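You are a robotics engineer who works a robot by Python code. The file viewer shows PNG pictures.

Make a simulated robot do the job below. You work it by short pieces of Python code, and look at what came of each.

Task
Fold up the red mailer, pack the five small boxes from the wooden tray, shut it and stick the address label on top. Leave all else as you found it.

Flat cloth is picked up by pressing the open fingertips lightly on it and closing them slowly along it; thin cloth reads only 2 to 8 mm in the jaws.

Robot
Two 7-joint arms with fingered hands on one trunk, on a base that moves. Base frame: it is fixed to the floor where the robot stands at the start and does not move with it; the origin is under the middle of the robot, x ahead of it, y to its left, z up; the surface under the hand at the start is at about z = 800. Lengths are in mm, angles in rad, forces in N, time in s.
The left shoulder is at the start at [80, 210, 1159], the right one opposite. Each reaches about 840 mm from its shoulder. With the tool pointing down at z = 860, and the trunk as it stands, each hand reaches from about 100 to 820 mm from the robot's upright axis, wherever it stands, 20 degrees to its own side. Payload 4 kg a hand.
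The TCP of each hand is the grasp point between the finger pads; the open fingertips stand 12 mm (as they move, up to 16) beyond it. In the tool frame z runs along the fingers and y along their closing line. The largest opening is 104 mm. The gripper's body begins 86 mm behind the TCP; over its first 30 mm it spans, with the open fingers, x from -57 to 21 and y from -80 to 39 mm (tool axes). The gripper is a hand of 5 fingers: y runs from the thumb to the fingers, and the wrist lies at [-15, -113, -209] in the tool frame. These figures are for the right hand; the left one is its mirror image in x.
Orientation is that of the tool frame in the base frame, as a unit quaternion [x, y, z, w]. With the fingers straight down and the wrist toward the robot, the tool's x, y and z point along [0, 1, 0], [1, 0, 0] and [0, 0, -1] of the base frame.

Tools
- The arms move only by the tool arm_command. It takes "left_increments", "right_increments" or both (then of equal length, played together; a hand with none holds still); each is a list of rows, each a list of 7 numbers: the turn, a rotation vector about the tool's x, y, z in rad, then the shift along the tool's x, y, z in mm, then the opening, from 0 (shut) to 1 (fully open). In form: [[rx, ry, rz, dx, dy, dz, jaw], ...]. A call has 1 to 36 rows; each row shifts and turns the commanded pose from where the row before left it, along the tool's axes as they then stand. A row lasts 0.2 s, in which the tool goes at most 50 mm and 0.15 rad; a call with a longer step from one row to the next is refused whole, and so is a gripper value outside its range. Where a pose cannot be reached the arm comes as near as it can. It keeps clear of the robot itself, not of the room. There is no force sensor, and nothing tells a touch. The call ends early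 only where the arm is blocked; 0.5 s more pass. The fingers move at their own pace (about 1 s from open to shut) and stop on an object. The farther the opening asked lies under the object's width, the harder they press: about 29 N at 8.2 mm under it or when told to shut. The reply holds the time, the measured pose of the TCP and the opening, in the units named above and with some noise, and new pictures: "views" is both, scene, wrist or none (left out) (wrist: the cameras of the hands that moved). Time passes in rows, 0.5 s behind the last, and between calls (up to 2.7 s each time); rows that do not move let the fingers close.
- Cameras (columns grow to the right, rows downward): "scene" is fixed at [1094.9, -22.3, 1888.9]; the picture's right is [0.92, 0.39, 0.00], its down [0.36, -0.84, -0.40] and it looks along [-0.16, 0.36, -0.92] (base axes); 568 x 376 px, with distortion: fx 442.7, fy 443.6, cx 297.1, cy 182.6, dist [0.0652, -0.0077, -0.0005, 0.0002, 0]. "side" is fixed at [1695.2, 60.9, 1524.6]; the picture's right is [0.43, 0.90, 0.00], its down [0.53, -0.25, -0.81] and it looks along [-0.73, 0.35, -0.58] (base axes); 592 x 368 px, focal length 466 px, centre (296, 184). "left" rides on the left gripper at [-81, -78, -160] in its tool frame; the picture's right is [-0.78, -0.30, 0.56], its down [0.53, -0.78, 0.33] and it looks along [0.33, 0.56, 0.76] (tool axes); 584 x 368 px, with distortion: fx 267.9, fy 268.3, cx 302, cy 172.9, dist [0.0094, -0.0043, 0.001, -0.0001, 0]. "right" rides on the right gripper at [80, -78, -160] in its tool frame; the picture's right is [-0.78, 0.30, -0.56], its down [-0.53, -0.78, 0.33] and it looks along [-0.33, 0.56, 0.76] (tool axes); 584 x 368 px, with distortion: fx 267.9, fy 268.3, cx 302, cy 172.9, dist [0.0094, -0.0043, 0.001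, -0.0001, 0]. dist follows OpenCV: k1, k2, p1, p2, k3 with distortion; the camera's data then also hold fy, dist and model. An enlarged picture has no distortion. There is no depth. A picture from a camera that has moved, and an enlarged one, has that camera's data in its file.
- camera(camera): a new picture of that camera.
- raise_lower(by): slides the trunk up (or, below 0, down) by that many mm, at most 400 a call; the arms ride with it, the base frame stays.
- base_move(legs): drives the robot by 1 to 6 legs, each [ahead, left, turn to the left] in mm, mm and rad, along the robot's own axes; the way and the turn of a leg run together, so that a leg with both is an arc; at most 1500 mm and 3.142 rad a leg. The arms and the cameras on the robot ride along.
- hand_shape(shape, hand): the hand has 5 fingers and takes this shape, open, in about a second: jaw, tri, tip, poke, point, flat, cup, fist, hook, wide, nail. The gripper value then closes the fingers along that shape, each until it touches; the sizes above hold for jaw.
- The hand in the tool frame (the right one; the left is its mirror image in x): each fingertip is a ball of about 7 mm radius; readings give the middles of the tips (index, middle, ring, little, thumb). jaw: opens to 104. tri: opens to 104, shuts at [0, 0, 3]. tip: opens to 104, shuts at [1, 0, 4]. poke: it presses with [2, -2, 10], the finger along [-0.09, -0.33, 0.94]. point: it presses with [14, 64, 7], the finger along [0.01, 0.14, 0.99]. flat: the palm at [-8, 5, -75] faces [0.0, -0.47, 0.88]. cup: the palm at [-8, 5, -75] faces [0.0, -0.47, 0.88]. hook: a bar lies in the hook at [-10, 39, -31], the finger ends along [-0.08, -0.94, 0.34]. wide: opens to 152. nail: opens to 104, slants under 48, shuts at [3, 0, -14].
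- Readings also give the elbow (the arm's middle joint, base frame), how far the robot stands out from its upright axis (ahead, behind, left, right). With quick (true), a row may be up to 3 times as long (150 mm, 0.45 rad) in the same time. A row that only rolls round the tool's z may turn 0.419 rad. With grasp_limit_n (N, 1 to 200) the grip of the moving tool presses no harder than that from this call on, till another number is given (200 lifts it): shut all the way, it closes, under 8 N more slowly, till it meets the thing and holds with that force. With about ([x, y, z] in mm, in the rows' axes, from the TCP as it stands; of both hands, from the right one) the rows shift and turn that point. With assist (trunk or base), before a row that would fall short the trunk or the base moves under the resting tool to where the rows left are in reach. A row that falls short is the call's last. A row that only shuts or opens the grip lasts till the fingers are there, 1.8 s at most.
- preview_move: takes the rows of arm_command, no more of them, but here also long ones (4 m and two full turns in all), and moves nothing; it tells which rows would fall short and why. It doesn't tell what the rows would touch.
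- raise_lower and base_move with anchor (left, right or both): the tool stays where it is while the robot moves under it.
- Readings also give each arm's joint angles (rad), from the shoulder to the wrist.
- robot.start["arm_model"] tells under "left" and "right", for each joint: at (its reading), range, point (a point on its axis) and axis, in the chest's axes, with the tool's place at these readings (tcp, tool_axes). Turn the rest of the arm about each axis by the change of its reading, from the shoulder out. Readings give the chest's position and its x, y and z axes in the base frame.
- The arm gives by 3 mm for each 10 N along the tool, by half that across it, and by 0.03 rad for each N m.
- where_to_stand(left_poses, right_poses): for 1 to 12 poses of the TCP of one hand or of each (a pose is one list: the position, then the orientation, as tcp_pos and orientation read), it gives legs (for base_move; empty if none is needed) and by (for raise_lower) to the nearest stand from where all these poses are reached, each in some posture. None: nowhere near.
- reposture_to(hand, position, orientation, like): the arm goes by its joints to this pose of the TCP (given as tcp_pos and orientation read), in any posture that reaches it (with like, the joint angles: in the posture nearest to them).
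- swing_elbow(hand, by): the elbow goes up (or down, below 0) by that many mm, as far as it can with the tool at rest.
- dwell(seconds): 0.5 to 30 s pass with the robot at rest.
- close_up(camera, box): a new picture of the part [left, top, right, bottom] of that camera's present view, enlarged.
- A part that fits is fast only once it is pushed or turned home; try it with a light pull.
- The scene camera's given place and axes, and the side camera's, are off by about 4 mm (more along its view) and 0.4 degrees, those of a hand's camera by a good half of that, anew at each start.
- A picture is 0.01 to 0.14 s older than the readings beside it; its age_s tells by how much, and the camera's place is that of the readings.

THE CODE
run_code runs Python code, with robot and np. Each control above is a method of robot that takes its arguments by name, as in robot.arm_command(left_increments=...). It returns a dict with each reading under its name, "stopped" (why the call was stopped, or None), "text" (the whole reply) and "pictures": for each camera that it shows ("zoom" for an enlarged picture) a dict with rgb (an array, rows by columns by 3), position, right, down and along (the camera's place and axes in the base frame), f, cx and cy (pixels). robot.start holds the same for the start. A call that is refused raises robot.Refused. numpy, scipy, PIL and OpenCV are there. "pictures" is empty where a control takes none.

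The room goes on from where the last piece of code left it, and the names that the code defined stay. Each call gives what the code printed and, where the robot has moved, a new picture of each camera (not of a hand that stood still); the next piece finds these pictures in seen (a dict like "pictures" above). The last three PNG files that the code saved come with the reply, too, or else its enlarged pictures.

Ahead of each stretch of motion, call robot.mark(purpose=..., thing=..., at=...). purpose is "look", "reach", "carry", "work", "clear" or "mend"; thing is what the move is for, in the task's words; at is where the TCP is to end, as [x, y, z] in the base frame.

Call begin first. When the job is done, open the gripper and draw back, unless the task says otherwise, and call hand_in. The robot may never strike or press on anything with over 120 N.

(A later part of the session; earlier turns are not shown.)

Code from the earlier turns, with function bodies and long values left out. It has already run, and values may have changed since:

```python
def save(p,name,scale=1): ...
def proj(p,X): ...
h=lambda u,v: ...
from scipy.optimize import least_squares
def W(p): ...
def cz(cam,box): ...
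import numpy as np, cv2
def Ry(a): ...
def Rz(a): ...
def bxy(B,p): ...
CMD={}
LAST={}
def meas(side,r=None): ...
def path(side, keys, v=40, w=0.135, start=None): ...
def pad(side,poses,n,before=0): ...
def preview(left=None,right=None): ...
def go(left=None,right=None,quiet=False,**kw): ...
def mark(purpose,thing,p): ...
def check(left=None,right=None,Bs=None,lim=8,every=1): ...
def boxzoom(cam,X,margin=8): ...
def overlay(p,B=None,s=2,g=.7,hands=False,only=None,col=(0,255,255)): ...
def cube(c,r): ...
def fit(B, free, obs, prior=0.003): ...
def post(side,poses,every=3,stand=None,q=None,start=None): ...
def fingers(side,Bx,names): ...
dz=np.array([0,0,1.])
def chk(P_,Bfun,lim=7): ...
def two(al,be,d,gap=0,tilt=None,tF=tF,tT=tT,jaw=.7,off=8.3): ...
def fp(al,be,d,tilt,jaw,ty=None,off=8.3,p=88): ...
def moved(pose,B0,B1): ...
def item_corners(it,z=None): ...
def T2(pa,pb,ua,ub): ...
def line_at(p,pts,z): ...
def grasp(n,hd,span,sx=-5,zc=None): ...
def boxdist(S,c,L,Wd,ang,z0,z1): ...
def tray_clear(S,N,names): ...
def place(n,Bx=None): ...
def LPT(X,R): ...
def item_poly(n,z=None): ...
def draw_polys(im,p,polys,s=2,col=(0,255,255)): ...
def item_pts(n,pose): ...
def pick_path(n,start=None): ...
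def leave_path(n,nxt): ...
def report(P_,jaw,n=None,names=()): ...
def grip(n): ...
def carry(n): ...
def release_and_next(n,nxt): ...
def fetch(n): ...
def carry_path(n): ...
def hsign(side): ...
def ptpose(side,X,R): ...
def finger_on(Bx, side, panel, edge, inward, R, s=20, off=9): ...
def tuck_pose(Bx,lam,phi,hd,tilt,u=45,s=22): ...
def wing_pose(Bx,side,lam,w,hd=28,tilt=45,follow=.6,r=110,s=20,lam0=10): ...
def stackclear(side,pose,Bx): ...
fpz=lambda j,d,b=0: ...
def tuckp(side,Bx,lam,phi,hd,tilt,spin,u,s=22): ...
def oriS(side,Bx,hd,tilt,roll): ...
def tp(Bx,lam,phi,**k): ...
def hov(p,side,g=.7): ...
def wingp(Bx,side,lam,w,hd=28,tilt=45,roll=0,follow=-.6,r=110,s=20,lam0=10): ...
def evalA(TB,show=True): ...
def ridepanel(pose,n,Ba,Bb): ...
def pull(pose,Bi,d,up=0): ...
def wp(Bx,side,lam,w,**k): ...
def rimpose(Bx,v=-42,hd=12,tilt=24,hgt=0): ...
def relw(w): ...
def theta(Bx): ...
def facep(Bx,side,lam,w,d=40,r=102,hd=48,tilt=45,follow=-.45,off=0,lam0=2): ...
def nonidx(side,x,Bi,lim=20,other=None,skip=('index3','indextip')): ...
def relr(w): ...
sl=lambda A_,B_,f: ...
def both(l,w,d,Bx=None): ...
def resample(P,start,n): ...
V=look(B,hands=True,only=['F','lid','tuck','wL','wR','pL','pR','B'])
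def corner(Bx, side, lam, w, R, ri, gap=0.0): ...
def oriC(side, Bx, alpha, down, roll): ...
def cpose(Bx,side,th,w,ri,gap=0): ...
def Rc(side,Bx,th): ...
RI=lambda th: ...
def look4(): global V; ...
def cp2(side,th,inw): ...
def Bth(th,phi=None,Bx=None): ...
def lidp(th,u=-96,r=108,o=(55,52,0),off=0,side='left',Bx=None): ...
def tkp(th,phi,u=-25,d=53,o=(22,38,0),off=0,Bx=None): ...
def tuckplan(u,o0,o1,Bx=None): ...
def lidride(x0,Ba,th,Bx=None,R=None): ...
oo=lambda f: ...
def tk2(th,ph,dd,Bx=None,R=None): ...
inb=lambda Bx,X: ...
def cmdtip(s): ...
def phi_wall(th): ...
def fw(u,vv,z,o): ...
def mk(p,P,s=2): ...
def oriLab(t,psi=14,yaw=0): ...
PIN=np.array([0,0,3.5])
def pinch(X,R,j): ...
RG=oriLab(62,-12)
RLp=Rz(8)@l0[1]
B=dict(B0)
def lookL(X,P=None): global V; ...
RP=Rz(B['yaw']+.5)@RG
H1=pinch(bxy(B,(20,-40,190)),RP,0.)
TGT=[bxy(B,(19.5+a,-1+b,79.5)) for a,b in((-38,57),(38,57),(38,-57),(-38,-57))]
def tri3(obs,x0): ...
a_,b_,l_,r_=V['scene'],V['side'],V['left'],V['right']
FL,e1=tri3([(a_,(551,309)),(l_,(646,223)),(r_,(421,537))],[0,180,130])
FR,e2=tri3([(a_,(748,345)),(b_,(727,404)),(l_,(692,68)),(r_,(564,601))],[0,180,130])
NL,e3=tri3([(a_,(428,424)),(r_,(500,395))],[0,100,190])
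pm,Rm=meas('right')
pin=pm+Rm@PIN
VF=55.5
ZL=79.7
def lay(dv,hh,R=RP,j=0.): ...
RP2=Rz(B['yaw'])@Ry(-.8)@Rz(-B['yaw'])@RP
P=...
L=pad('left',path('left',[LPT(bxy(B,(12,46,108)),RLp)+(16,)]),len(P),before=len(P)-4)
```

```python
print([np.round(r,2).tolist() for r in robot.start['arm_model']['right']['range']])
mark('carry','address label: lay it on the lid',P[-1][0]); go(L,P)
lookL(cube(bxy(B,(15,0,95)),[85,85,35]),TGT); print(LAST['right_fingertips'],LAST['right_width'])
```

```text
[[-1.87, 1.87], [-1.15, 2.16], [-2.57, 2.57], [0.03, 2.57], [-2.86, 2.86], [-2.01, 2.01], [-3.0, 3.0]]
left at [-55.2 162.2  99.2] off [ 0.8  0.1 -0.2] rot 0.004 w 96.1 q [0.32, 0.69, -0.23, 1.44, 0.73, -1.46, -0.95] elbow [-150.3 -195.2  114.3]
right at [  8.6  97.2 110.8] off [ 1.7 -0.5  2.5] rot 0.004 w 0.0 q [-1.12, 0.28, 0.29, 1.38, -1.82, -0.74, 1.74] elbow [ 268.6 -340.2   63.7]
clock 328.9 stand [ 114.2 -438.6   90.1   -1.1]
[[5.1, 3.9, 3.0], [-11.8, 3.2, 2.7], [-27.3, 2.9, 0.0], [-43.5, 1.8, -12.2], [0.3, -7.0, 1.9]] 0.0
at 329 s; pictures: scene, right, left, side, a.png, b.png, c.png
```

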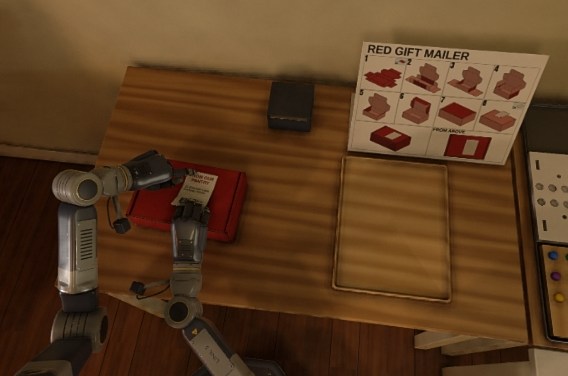

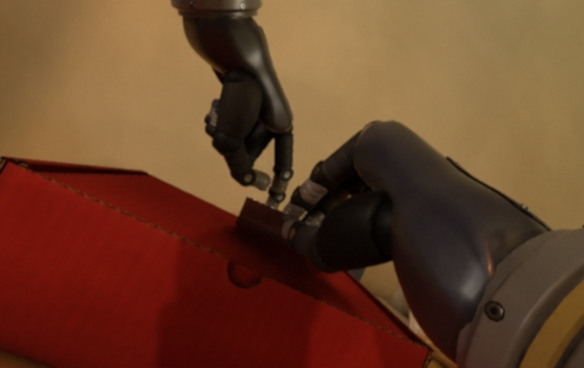

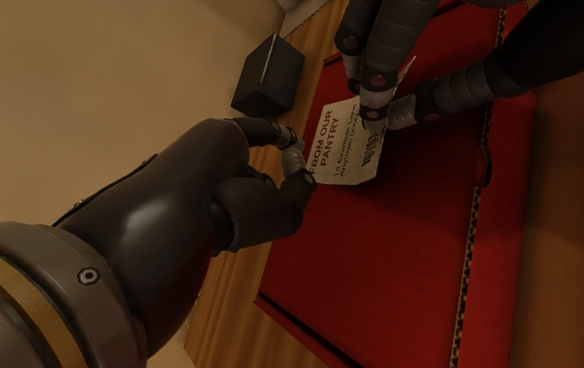

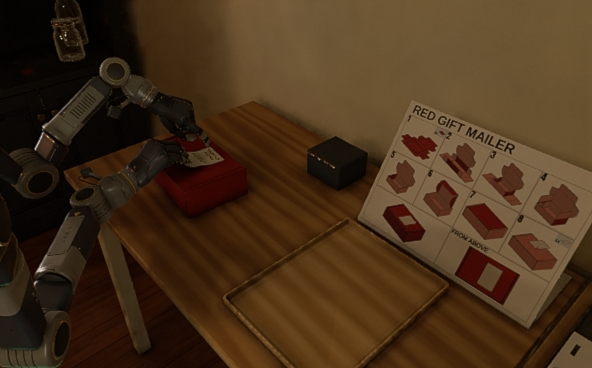

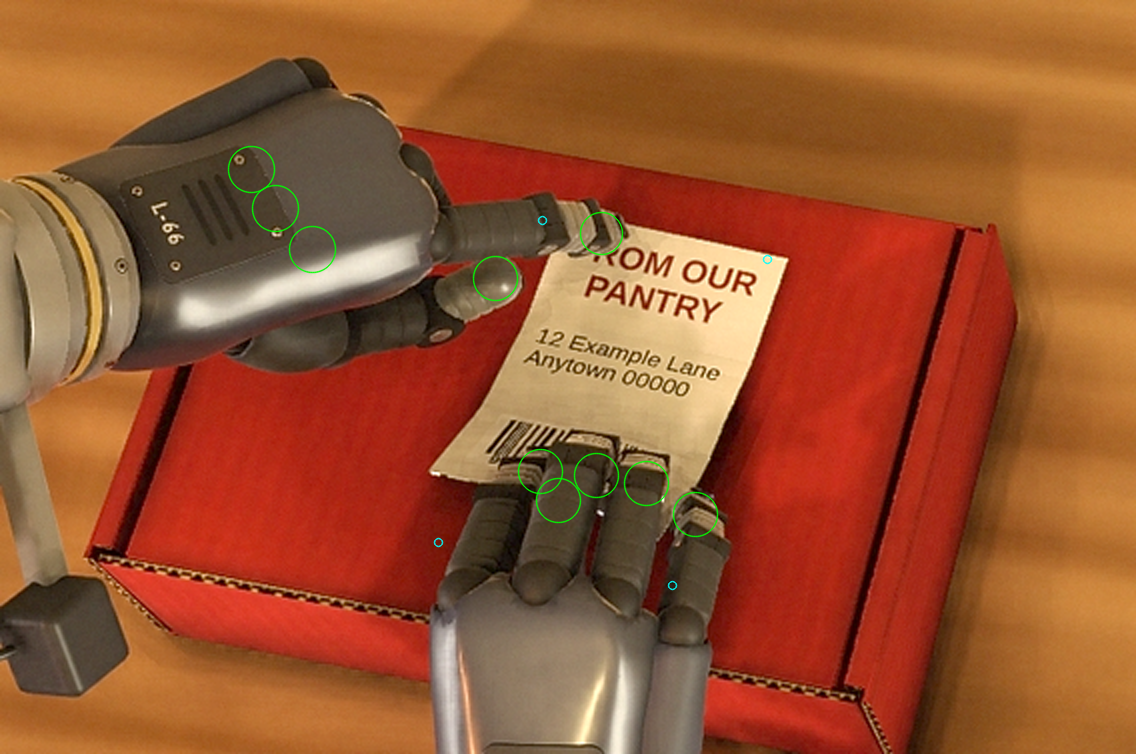

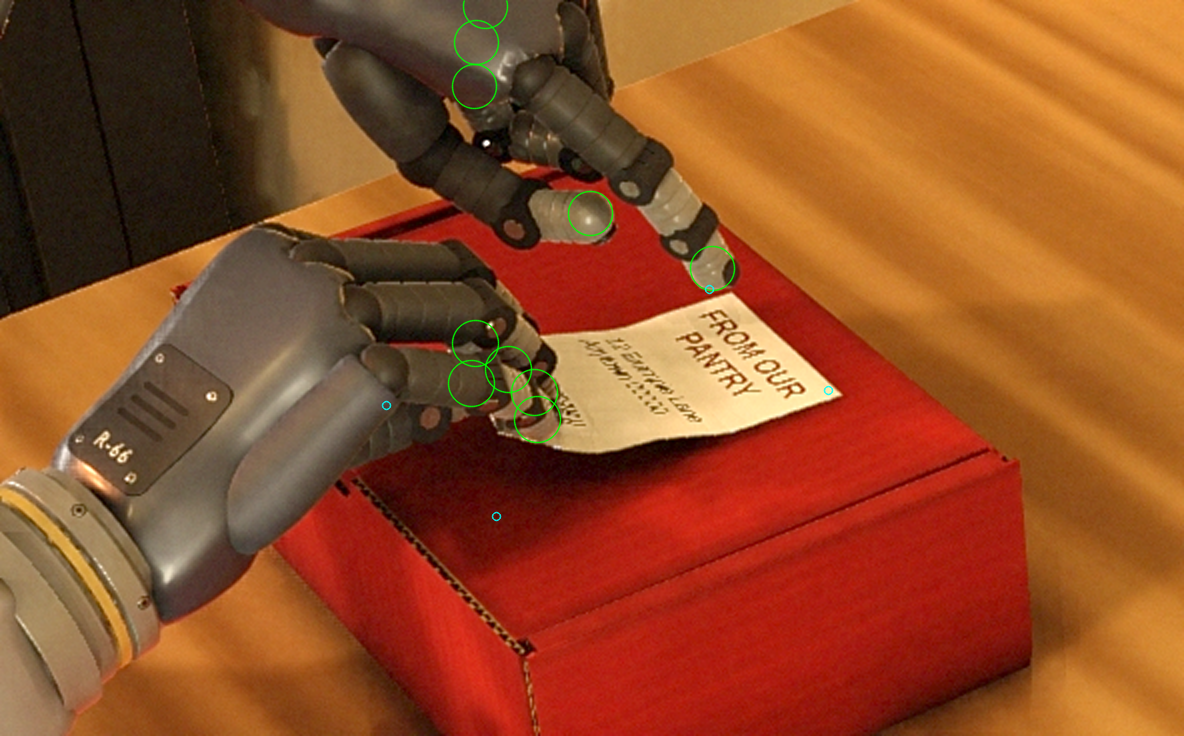

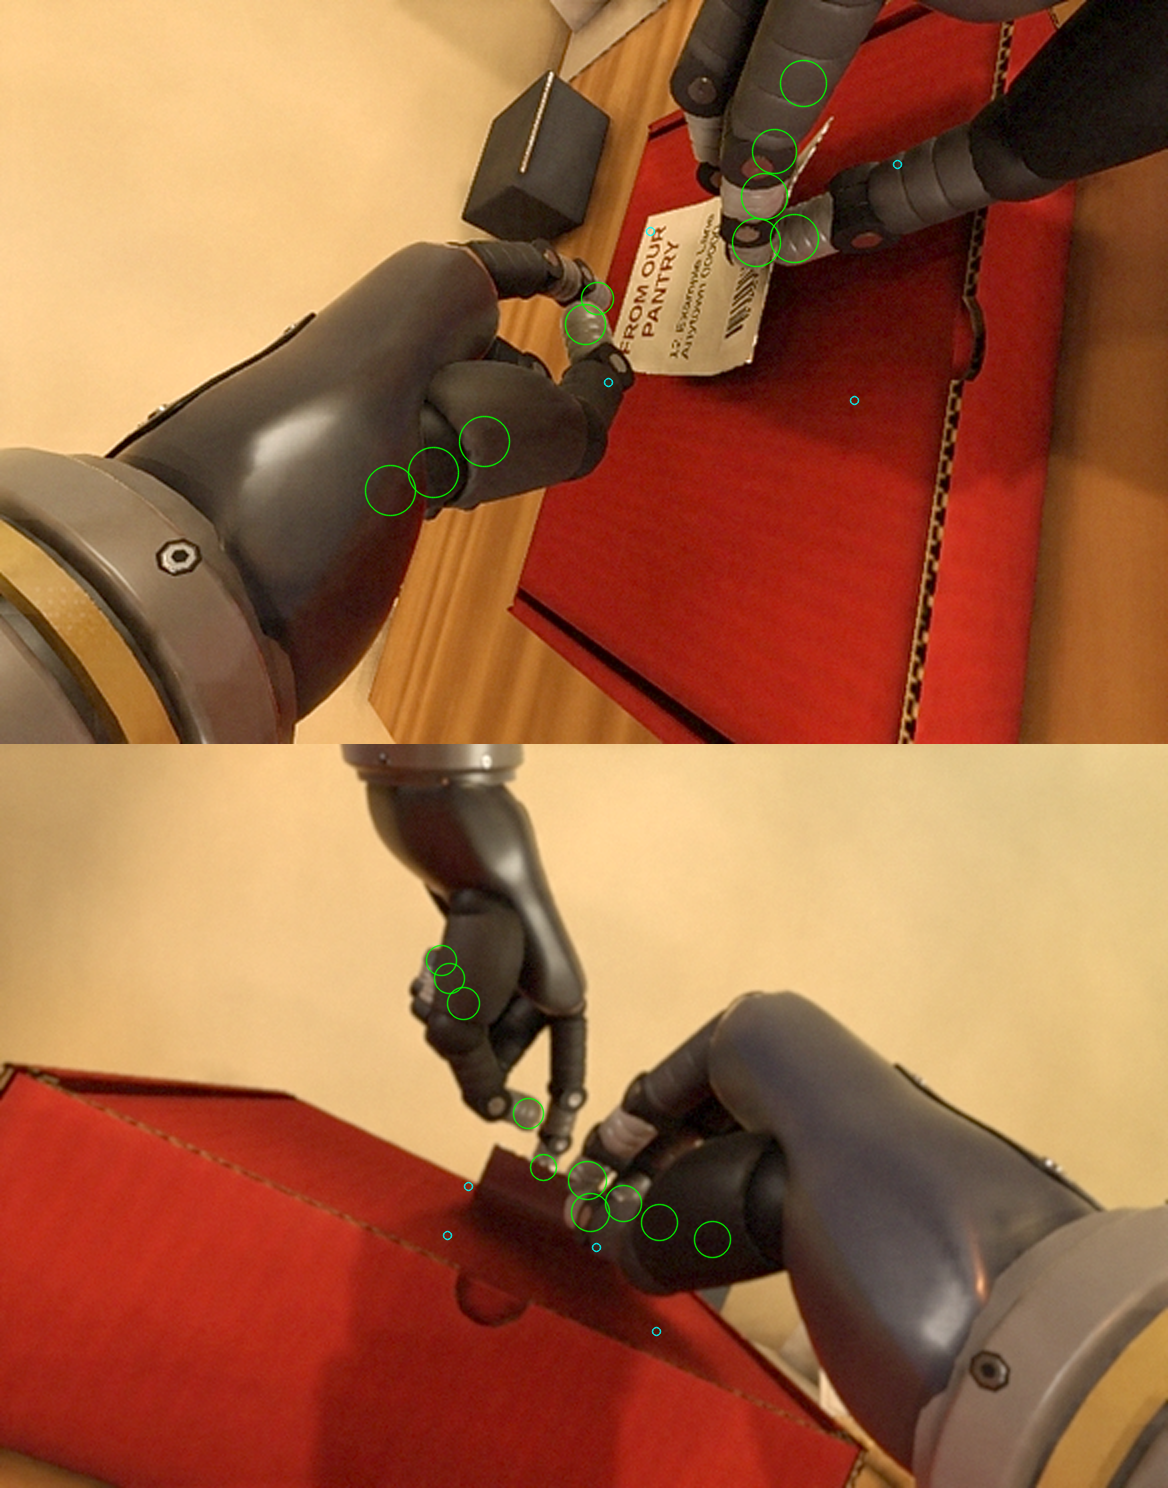

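```python
a_,b_,l_,r_=V['scene'],V['side'],V['left'],V['right']
def onz(p,uv,z):
    s=least_squares(lambda q:proj(p,W(np.array([q[0],q[1],z])))[0]-h(*uv),[0,150.]); return np.r_[s.x,z]
FR,e2=tri3([(a_,(788,259)),(b_,(842,395)),(l_,(649,215))],[0,180,80]); NL,e3=tri3([(a_,(429,472)),(r_,(497,1145-744)),(l_,(753,361))],[0,100,110])
print('FR',inb(B,FR),e2,'NL',inb(B,NL),e3)
print('FL side',inb(B,onz(b_,(732,292),80)),'FR side',inb(B,onz(b_,(842,395),80)),'FR scene',inb(B,onz(a_,(788,259),80)),'top edge scene',inb(B,onz(a_,(630,227),80)),'left edge scene',inb(B,onz(a_,(545,262),80)))
print('box corners',inb(B,onz(a_,(994,224),80)),inb(B,onz(a_,(84,556),80)),inb(B,onz(a_,(864,700),80)))
pm,Rm=meas('right'); print('pin',inb(B,pm+Rm@PIN))
```

```text
FR [64.9 56.7 81.9] 0.5674168265389562 NL [-17.5 -45.5 110.5] 0.24336267439533926
FL side [-11.9  60.5  80. ] FR side [63.2 57.5 80. ] FR scene [64.1 57.3 80. ] top edge scene [10.4 58.7 80. ] left edge scene [-13.3  41.4  80. ]
box corners [127.   82.1  80. ] [-126.3  -83.2   80. ] [125.6 -82.8  80. ]
pin [ 22.2 -40.4 109.2]
at 329 s; pictures: none, as the robot has not moved
```

```python
RP3=Rz(2.2)@RP2
P=path('right',[pinch(bxy(B,(18.6,-45.5,99.5)),RP3,0.)+(3.5,)])
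L=path('left',[LPT(bxy(B,(19,46,93)),RLp)+(8,),LPT(bxy(B,(19.5,46,82.3)),RLp)+(5,)])
L=pad('left',L,len(L)+2,before=2)
check(L,P,B,9); print(len(P),len(L))
mark('work','address label: press its far end on',L[-1][0]); go(L,P)
lookL(cube(bxy(B,(15,0,95)),[85,85,35]),TGT); fingers('left',B,['lid'])
```

```text
2 right [  4.7  92.4 101.1] {'F': (6.9, 'thumb2'), 'lid': (6.8, 'thumbtip'), 'tuck': (8.0, 'thumb2')}
3 left [-49.5 161.6  86.8] {'lid': (8.7, 'indextip')}
3 right [  4.7  92.4 101.1] {'F': (6.9, 'thumb2'), 'lid': (6.8, 'thumbtip'), 'tuck': (8.0, 'thumb2')}
4 left [-48.9 161.6  81.8] {'lid': (3.7, 'indextip')}
4 right [  4.7  92.4 101.1] {'F': (6.9, 'thumb2'), 'lid': (6.8, 'thumbtip'), 'tuck': (8.0, 'thumb2')}
5 left [-48.6 161.5  77.4] {'lid': (-0.7, 'indextip')}
5 right [  4.7  92.4 101.1] {'F': (6.9, 'thumb2'), 'lid': (6.8, 'thumbtip'), 'tuck': (8.0, 'thumb2')}
6 left [-48.5 161.5  73.7] {'lid': (-4.4, 'indextip')}
6 right [  4.7  92.4 101.1] {'F': (6.9, 'thumb2'), 'lid': (6.8, 'thumbtip'), 'tuck': (8.0, 'thumb2')}
3 7
left at [-47.3 161.5  75.7] off [ 1.3 -0.1  2. ] rot 0.012 w 96.1 q [0.31, 0.64, -0.24, 1.43, 0.72, -1.39, -0.98] elbow [-146.7 -210.7  105.1]
right at [  5.5  91.2 102.8] off [ 0.8 -1.3  1.7] rot 0.002 w 0.0 q [-1.11, 0.25, 0.28, 1.39, -1.83, -0.71, 1.77] elbow [ 277.  -343.5   62.6]
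clock 330.5 stand [ 114.2 -438.6   90.1   -1.4]
tips [[-13.9, 63.6, -1.0], [9.4, -7.2, -57.2], [24.4, -9.9, -62.7], [37.0, -9.8, -67.1], [-17.8, 31.1, -26.7]] w 96.1
lid [[19.5, 194.3, -6.8], [-49.3, 236.8, -53.5], [-61.0, 229.0, -61.5], [-69.0, 220.9, -68.5], [-2.6, 224.5, -25.0]]
at 331 s; pictures: scene, right, left, side, a.png, b.png, c.png
```

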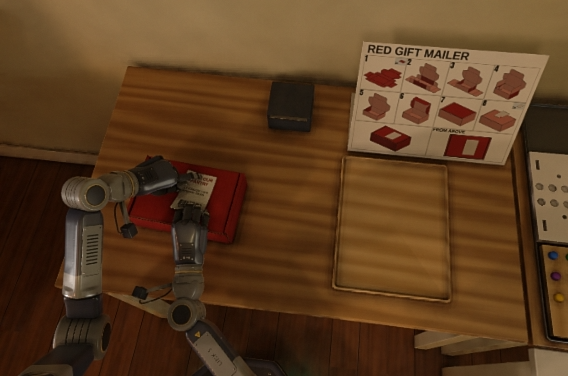

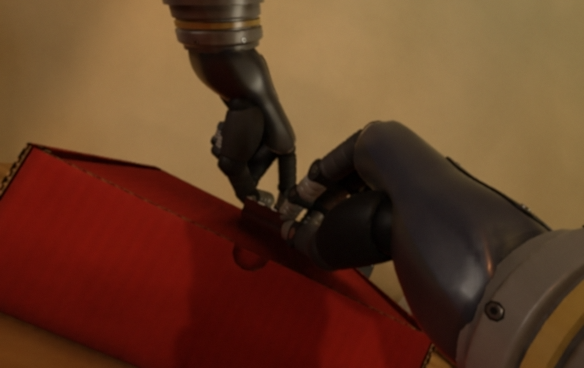

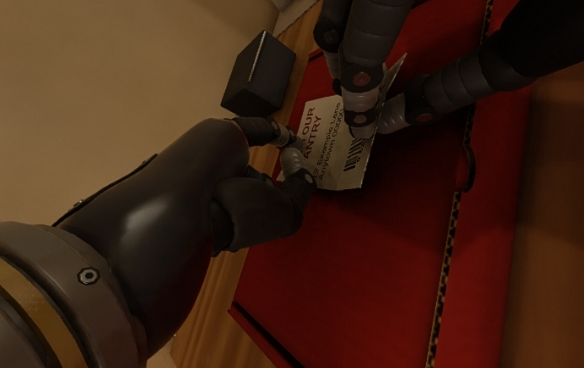

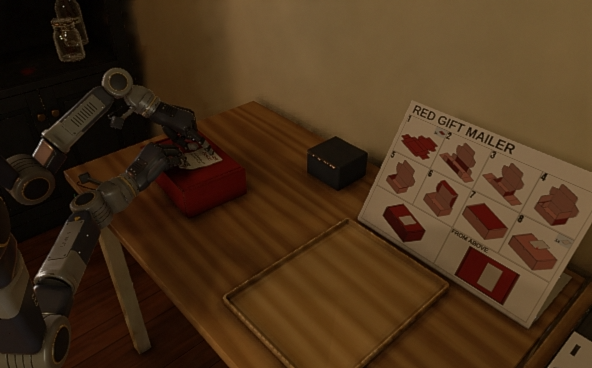

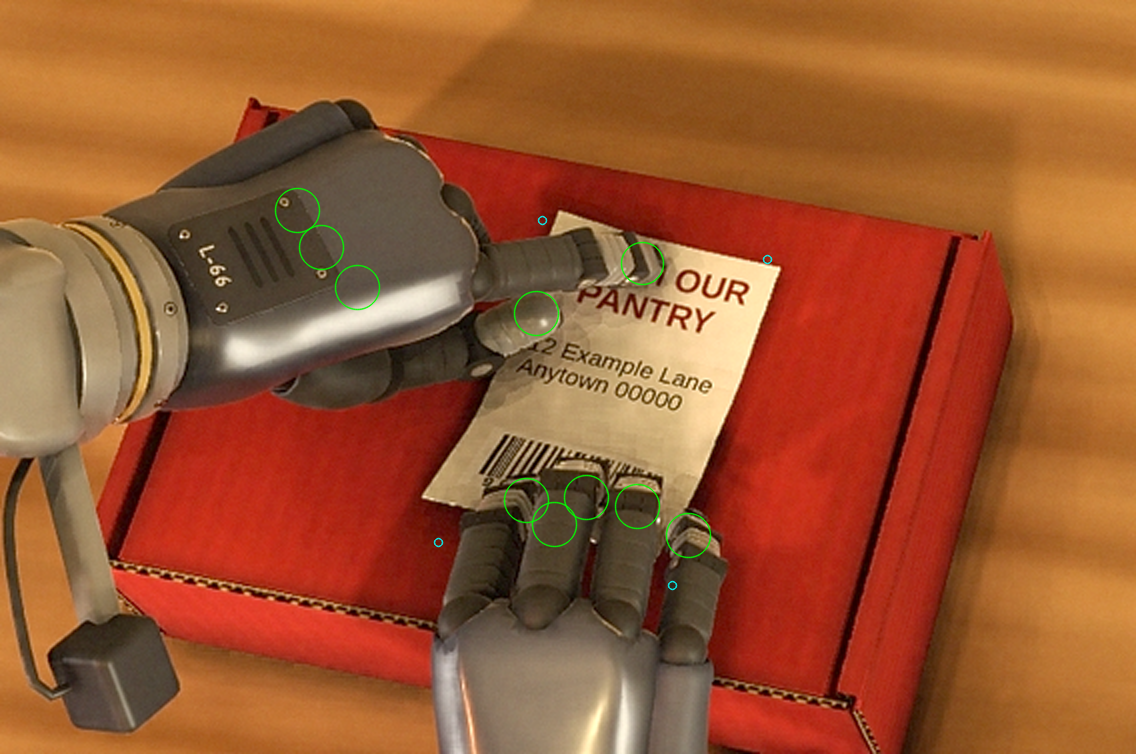

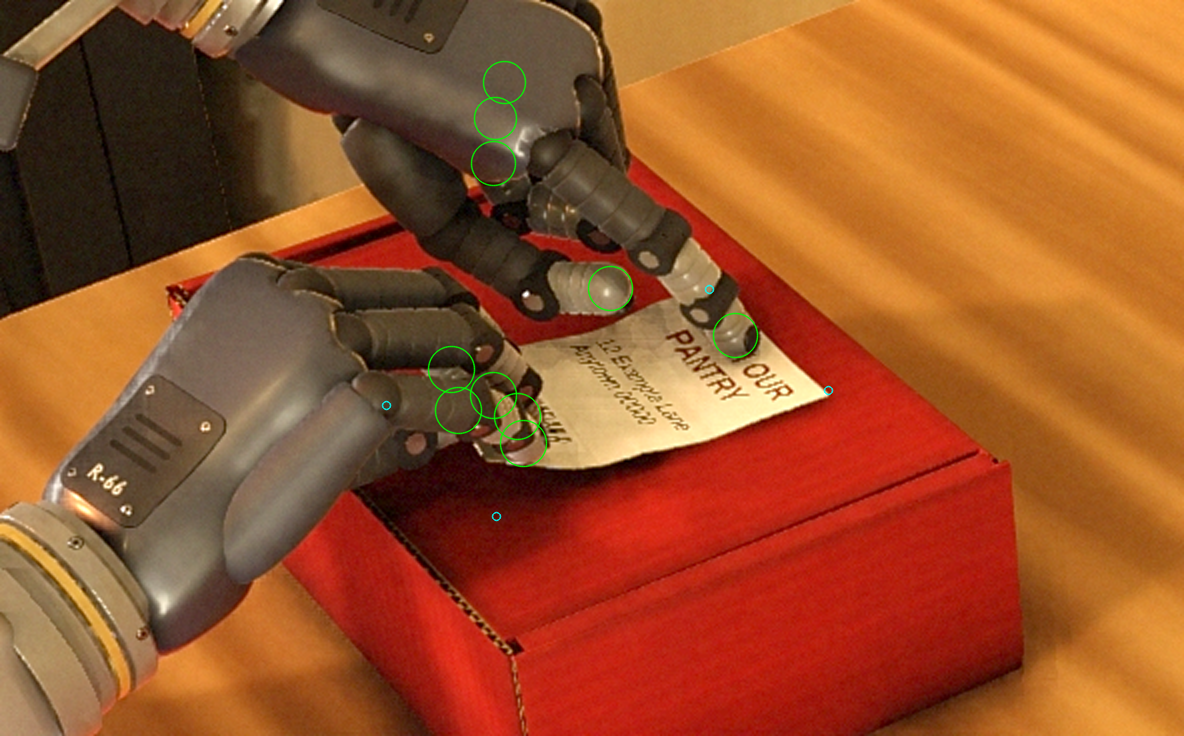

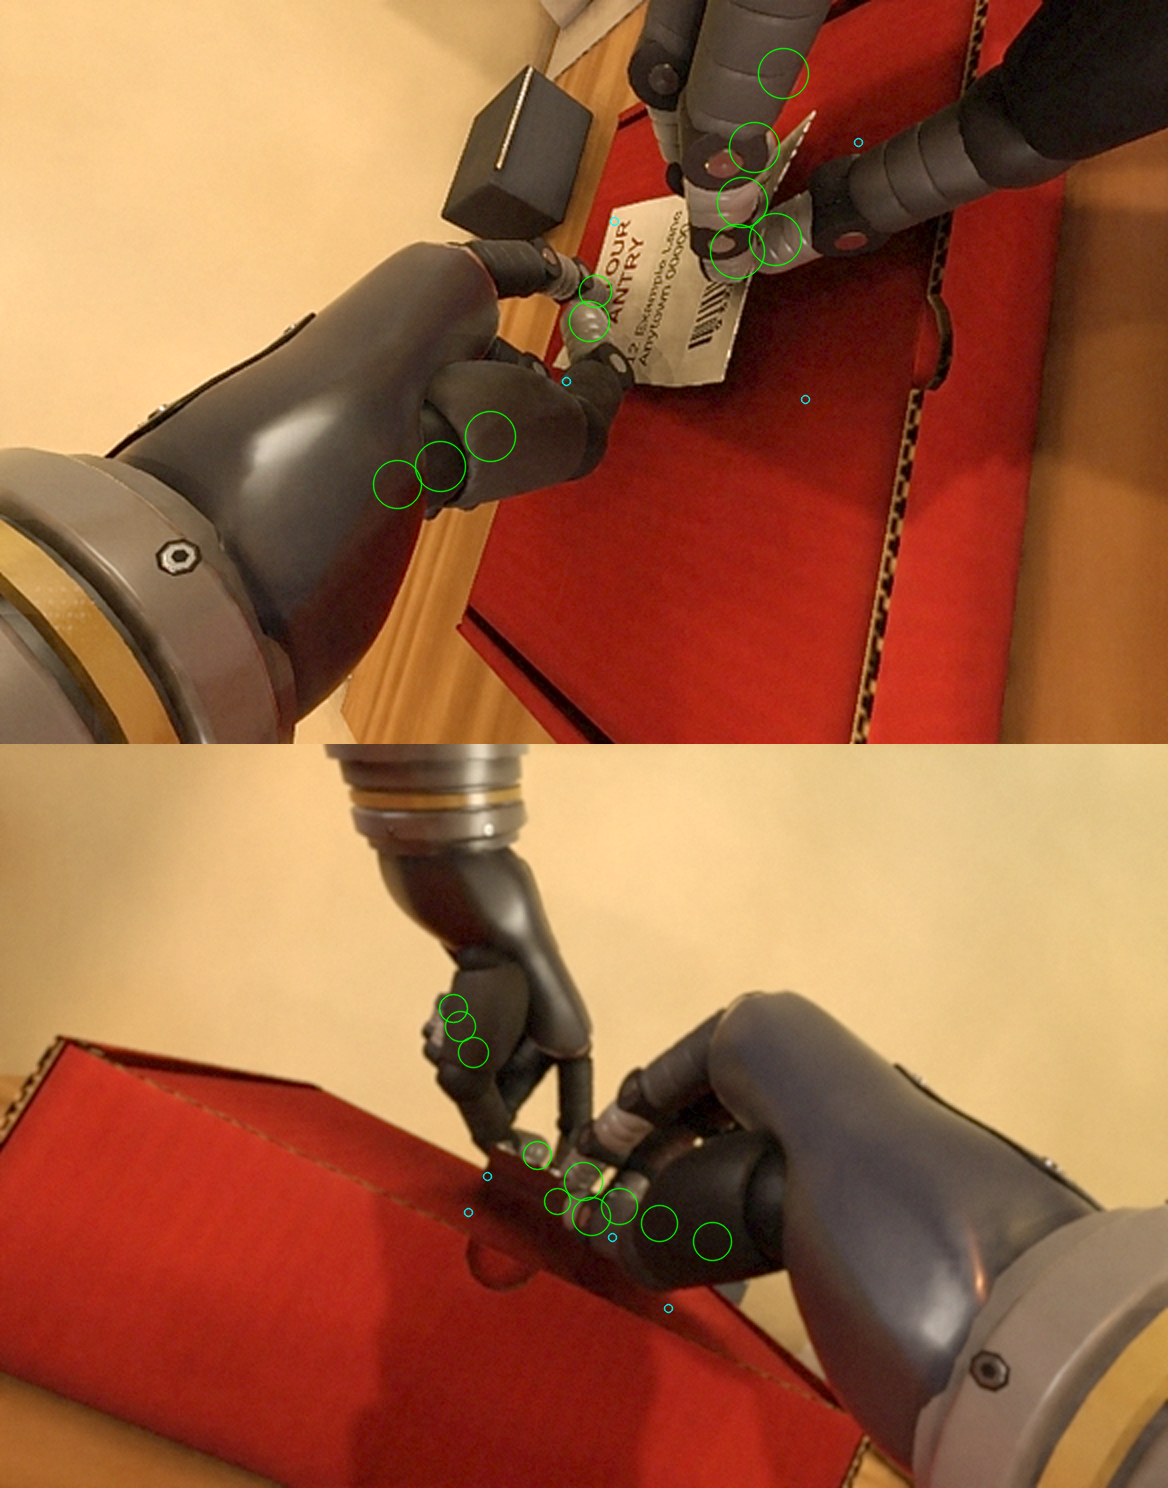

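```python
a_,b_,l_,r_=V['scene'],V['side'],V['left'],V['right']
obs=[(a_,'sR',(202.5,83,-1.5),(990,231)),(a_,'sL',(-202.5,83,-1.5),(250,98)),(a_,'sR',(202.5,-83,-1.5),(859,708)),(a_,'sR',(125.3,83,-1.5),(1014,326)),
(b_,'sR',(202.5,-83,-1.5),(519,655)),(b_,'sR',(202.5,83,-1.5),(1010,463)),(b_,'sR',(125.3,83,-1.5),(1023,666)),(b_,'sL',(-202.5,-83,-1.5),(166,288)),(l_,'sL',(-202.5,83,-1.5),(457,626)),(r_,'sL',(-202.5,-83,-1.5),(57,1036-744))]
B=fit(B,['u','v','yaw'],obs); B0=dict(B)
FR,e2=tri3([(a_,(782,266)),(b_,(832,400)),(l_,(613,209))],[0,180,80]); FL,e1=tri3([(a_,(559,211)),(l_,(554,366))],[0,180,80]); NL,e3=tri3([(a_,(421,497)),(l_,(724,381))],[0,100,110]); NR,e4=tri3([(b_,(474,450)),(l_,(815,111))],[0,100,110])
for n_,X in(('FL',FL),('FR',FR),('NL',NL),('NR',NR)): print(n_,inb(B,X))
X=cube(bxy(B,(22,8,88)),[42,55,10])
save(overlay(boxzoom('scene',X,3),None,g=.8),'a.png'); save(overlay(boxzoom('side',X,3),None,g=.8),'b.png'); save(overlay(cz('left',[265,45,435,205]),None,g=.7),'c.png')
```

```text
{'u': -12.8, 'v': 140.5, 'yaw': -5.1} res mm [0.6 0.8 0.7 0.8 2.1 0.3 1.1 0.6 1.8 1.9]
FL [-11.5  60.3  85.4]
FR [64.6 57.  81. ]
NL [-18.5 -48.7 101.8]
NR [ 54.7 -56.6 101.5]
at 331 s; pictures: a.png, b.png, c.png
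```

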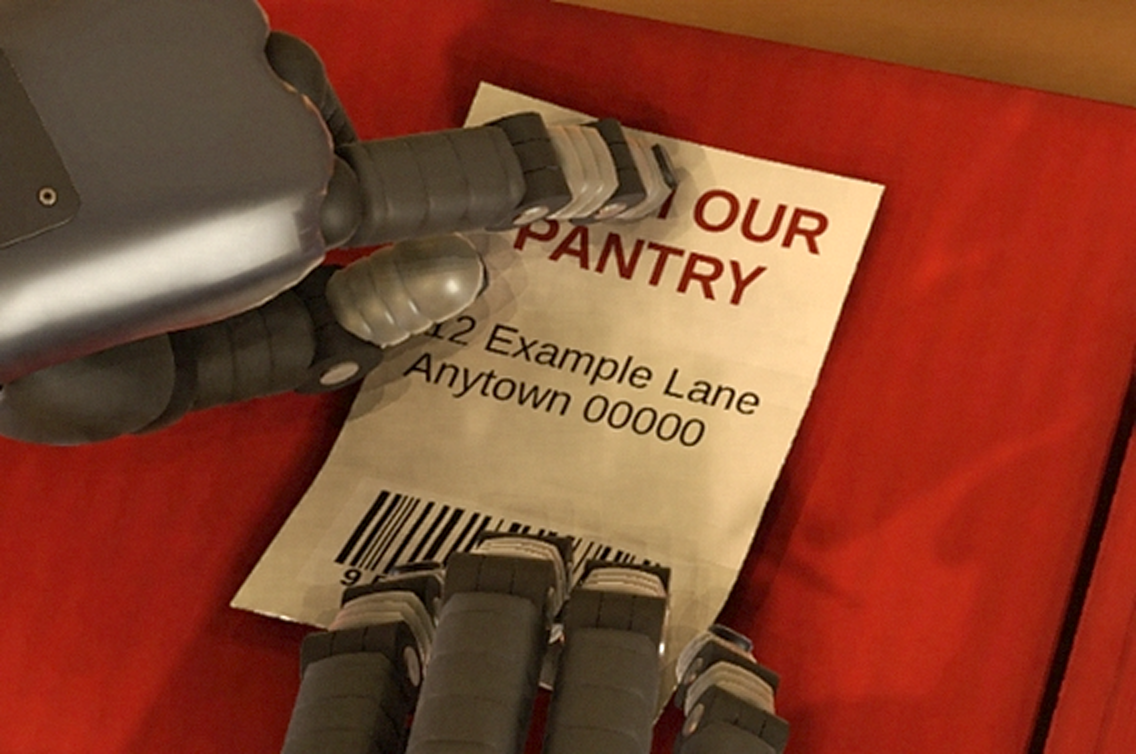

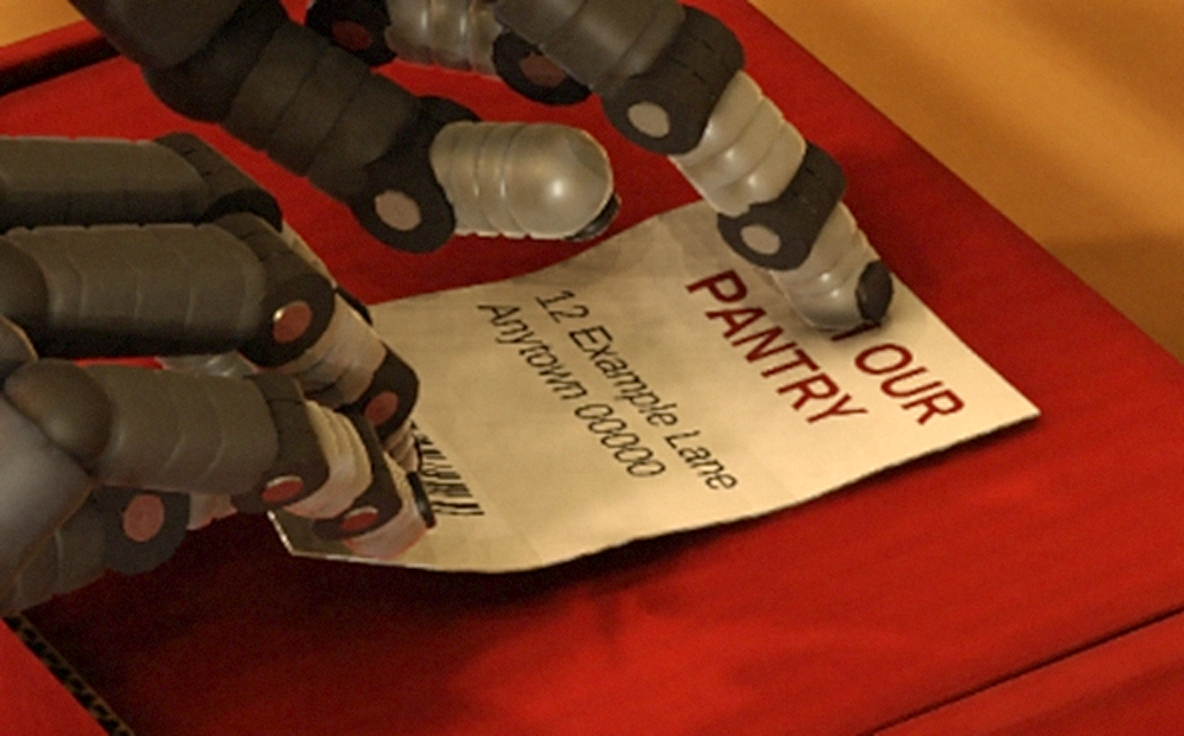

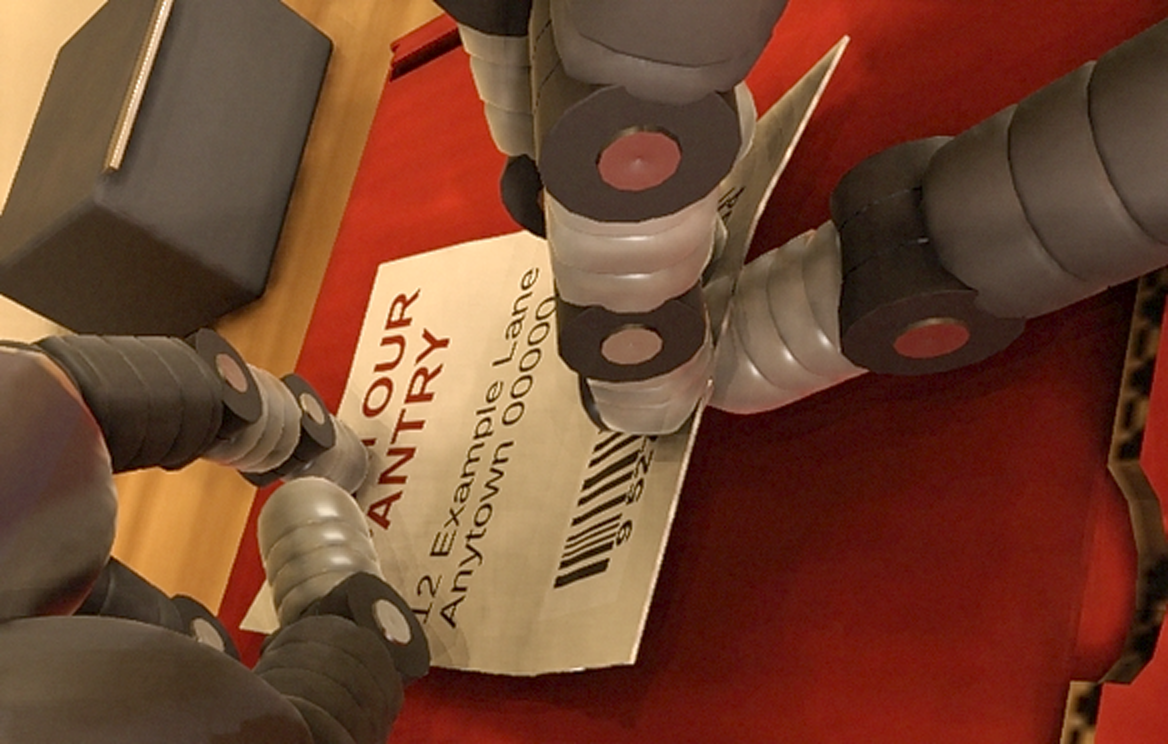

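```python
p0,R0_,_=CMD['right']; bk=Rz(B['yaw'])@np.array([0,-1,0.])
P=[(p0+dz*1.0,R0_,.07),(p0+dz*2.5+bk*3,R0_,.14),(p0+dz*4+bk*12,R0_,.17),(p0+dz*7+bk*24,R0_,.17),(p0+dz*11+bk*34,R0_,.17)]
check(None,P,B,6)
mark('clear','address label: let go of its near end',P[-1][0]); go(None,P)
TGT=[bxy(B,(19.5+a,-1+b,79.5)) for a,b in((-38,57),(38,57),(38,-57),(-38,-57))]
def lookZ():
    global V
    X=cube(bxy(B,(22,0,84)),[48,66,8]); V={'scene':boxzoom('scene',X,4),'side':boxzoom('side',X,4),'left':cz('left',[255,40,495,240]),'right':cz('right',[150,130,390,300])}
    save(overlay(V['scene'],None,g=.8),'a.png'); save(overlay(V['side'],None,g=.8),'b.png')
    A_=overlay(V['left'],None,g=.65); B_=overlay(V['right'],None,g=.65); save(np.vstack([A_,B_]),'c.png')
lookZ()
```

```text
0 right [  4.7  92.4 102.1] {'F': (5.6, 'thumb2'), 'lid': (4.6, 'thumbtip')}
1 right [  4.4  89.5 103.6] {'F': (4.5, 'thumb2'), 'lid': (3.0, 'thumbtip'), 'tuck': (5.1, 'thumb2')}
2 right [  3.6  80.5 105.1] {'F': (4.3, 'thumb3'), 'lid': (3.3, 'thumbtip'), 'tuck': (5.2, 'thumb3')}
left at [-46.6 160.3  74.9] off [ 2.  -1.2  1.2] rot 0.017 w 0.0 q [0.31, 0.64, -0.24, 1.43, 0.73, -1.39, -0.98] elbow [-144.1 -208.4  102.2]
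right at [  2.9  57.5 114.1] off [ 1.3 -1.1  2. ] rot 0.002 w 22.5 q [-1.19, 0.19, 0.25, 1.48, -1.75, -0.8, 1.68] elbow [ 291.3 -349.5   61.4]
clock 332.0 stand [ 114.2 -438.6   90.1   -1.5]
at 333 s; pictures: scene, right, left, side, a.png, b.png, c.png
```

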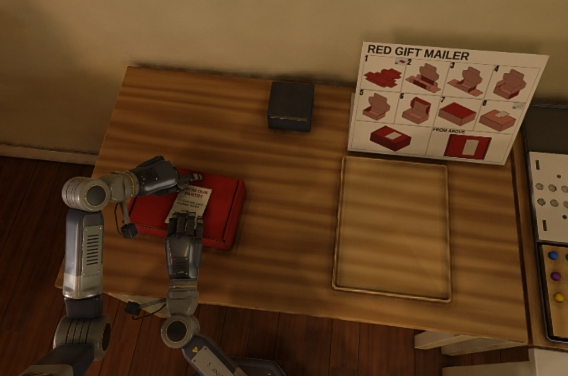

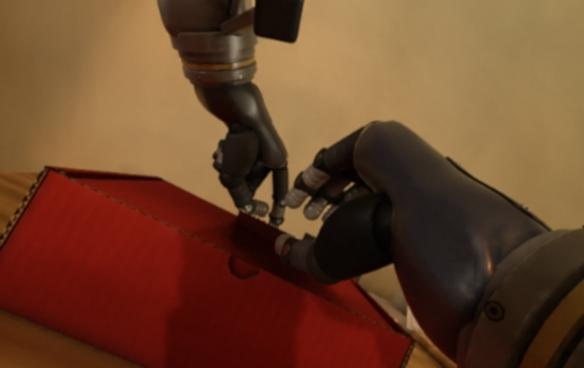

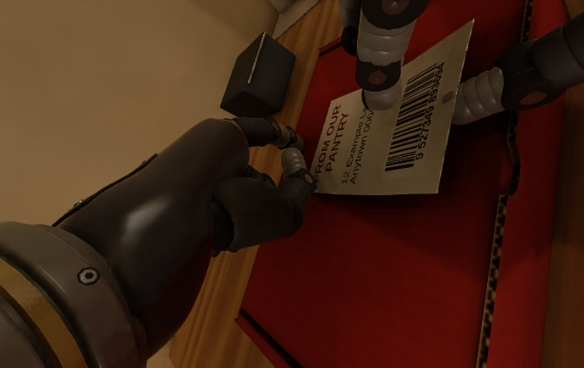

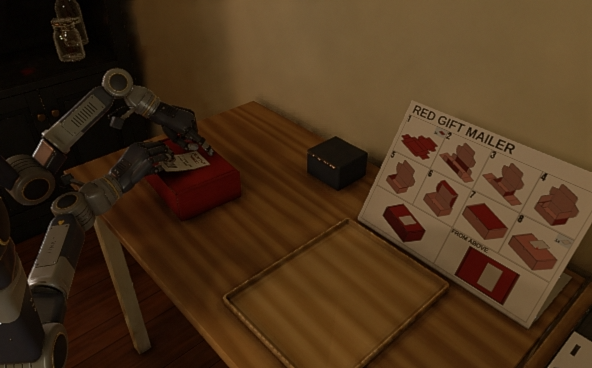

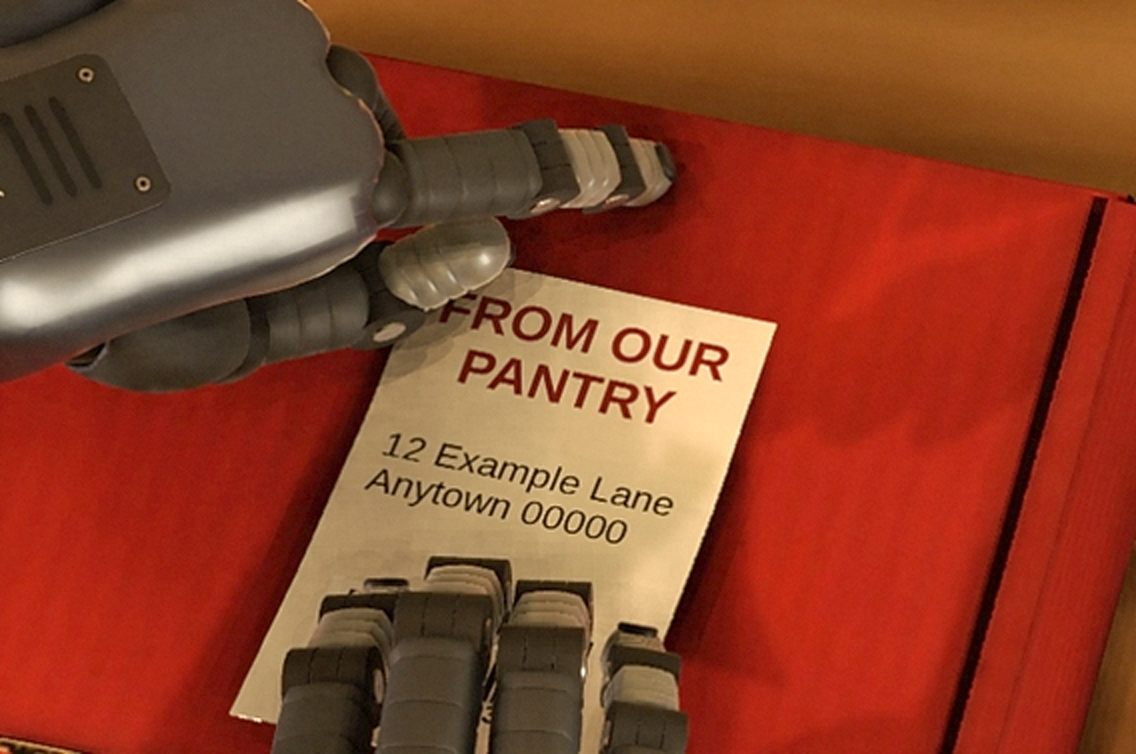

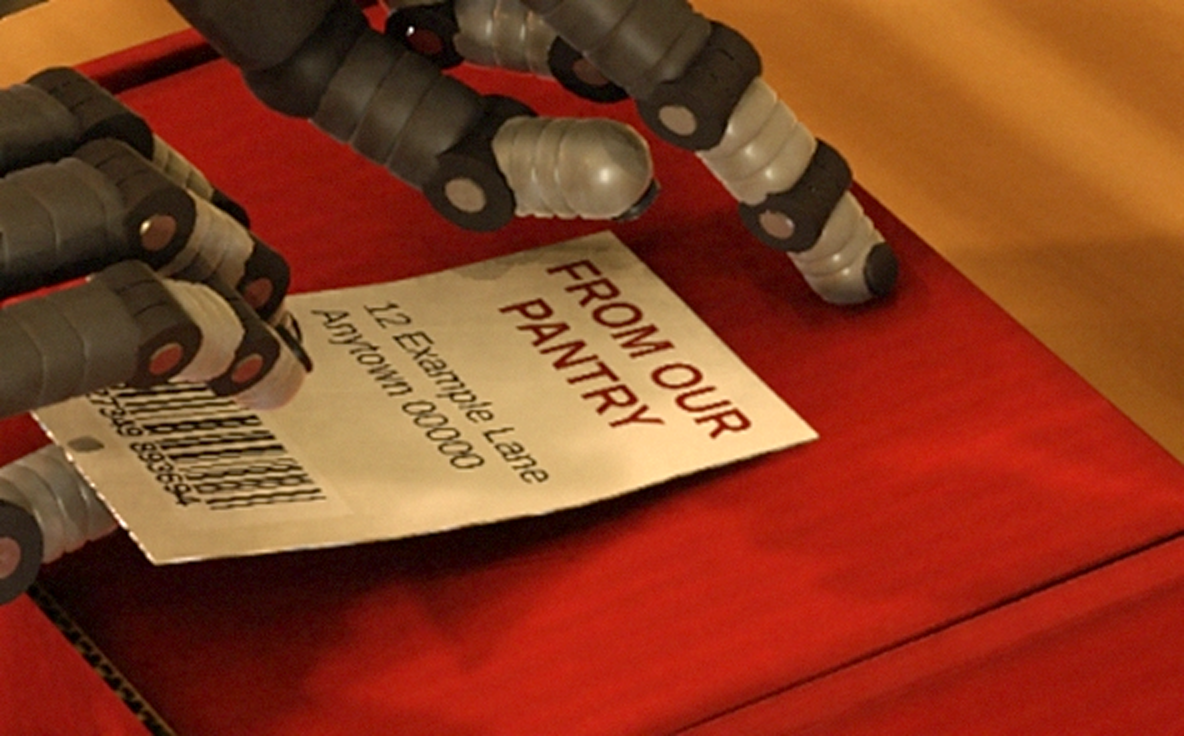

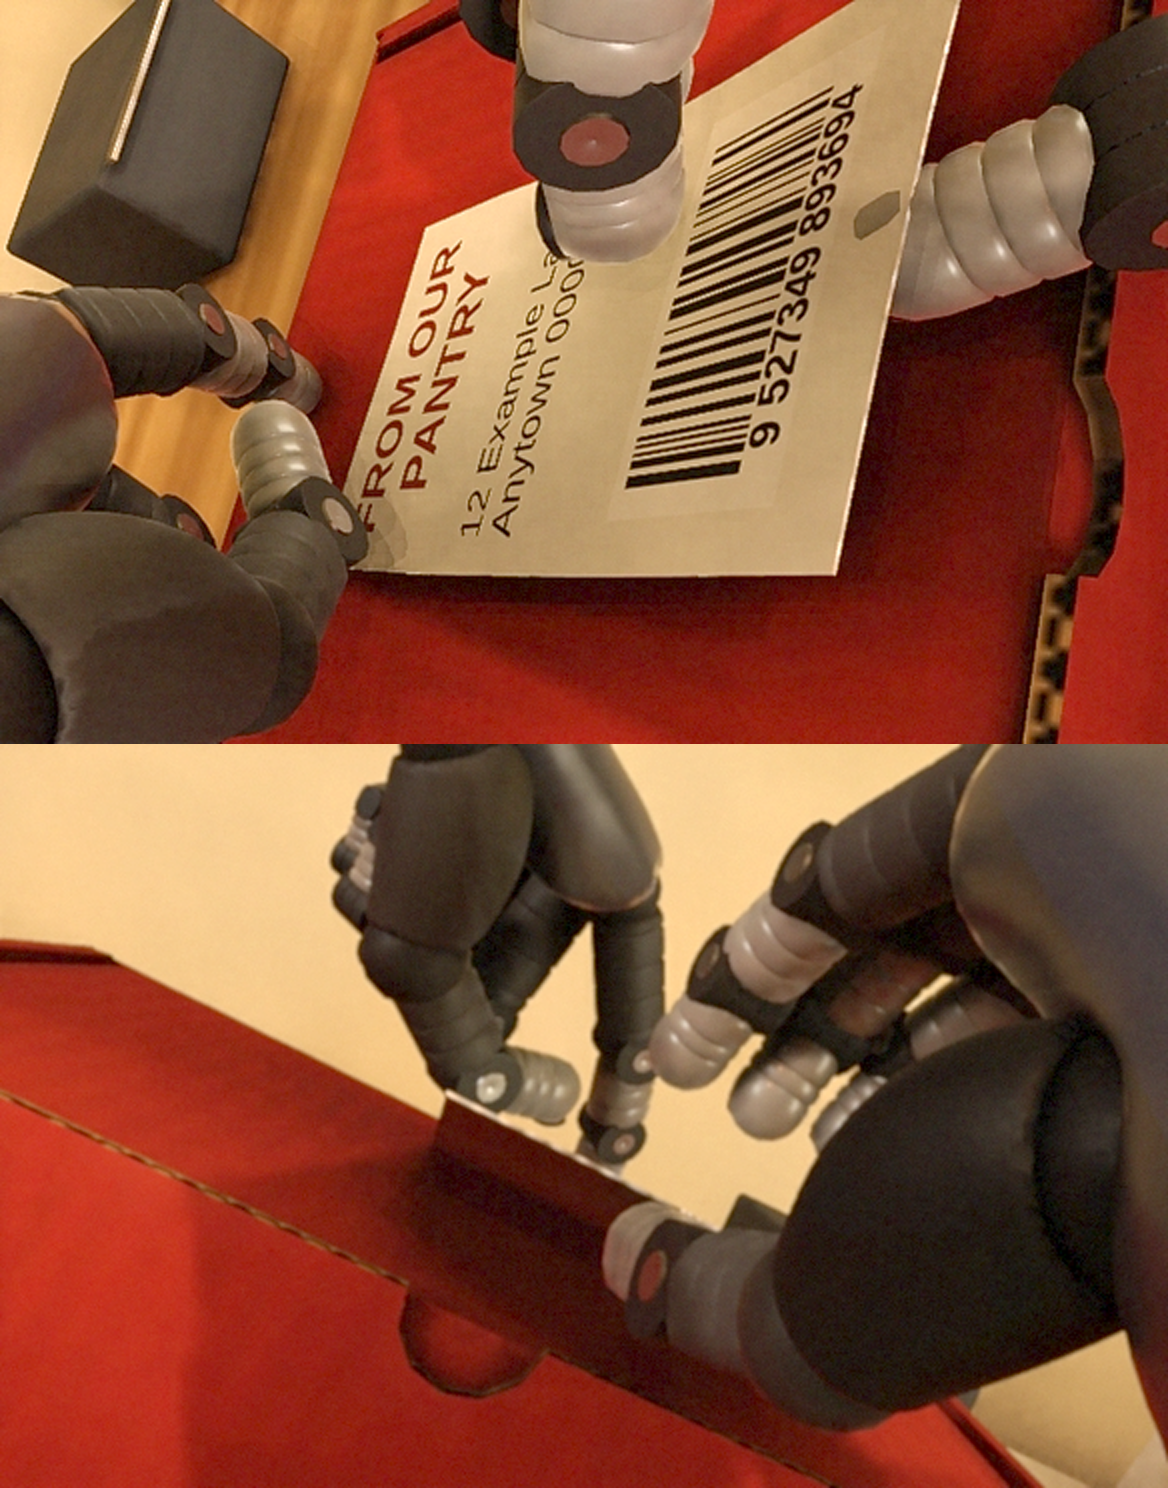

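```python
Vz=dict(V)
a_,b_,l_,r_=V['scene'],V['side'],V['left'],V['right']
FR,e2=tri3([(a_,(777,323)),(b_,(819,438)),(l_,(425,226))],[0,180,80]); FL,e1=tri3([(b_,(610,231)),(l_,(349,567))],[0,180,80]); NL,e3=tri3([(a_,(229,714)),(l_,(837,575))],[0,100,110]); NR,e4=tri3([(b_,(156,563)),(l_,(964,-12))],[0,100,110]); TH_,e5=tri3([(b_,(86,443)),(l_,(878,214))],[0,100,110])
print([x.round(1) for x in (FL,FR,NL,NR,TH_)],e1,e2,e3,e4,e5)
look4(); print(LAST['right_fingertips']); pm,Rm=meas('right'); print('thumb',pm+Rm@np.array(LAST['right_fingertips'][4]))
```

```text
[array([-26.4, 161.7,  78.5]), array([ 48.8, 155. ,  80.1]), array([-38.2,  52.3, 103.1]), array([33.2, 46.1, 97.5]), array([  2.7,  51.8, 101.9])] 2.4813853340106884 0.6226441680032022 0.3710608370246105 0.33096469916313764 0.13657518834307447
[[6.0, 15.8, 4.0], [-11.2, 15.8, 3.2], [-26.8, 16.4, 0.3], [-42.9, 19.1, -12.3], [0.8, -22.2, 3.3]]
thumb [ 1.5 49.8 93. ]
at 333 s; pictures: a.png, b.png, c.png
```

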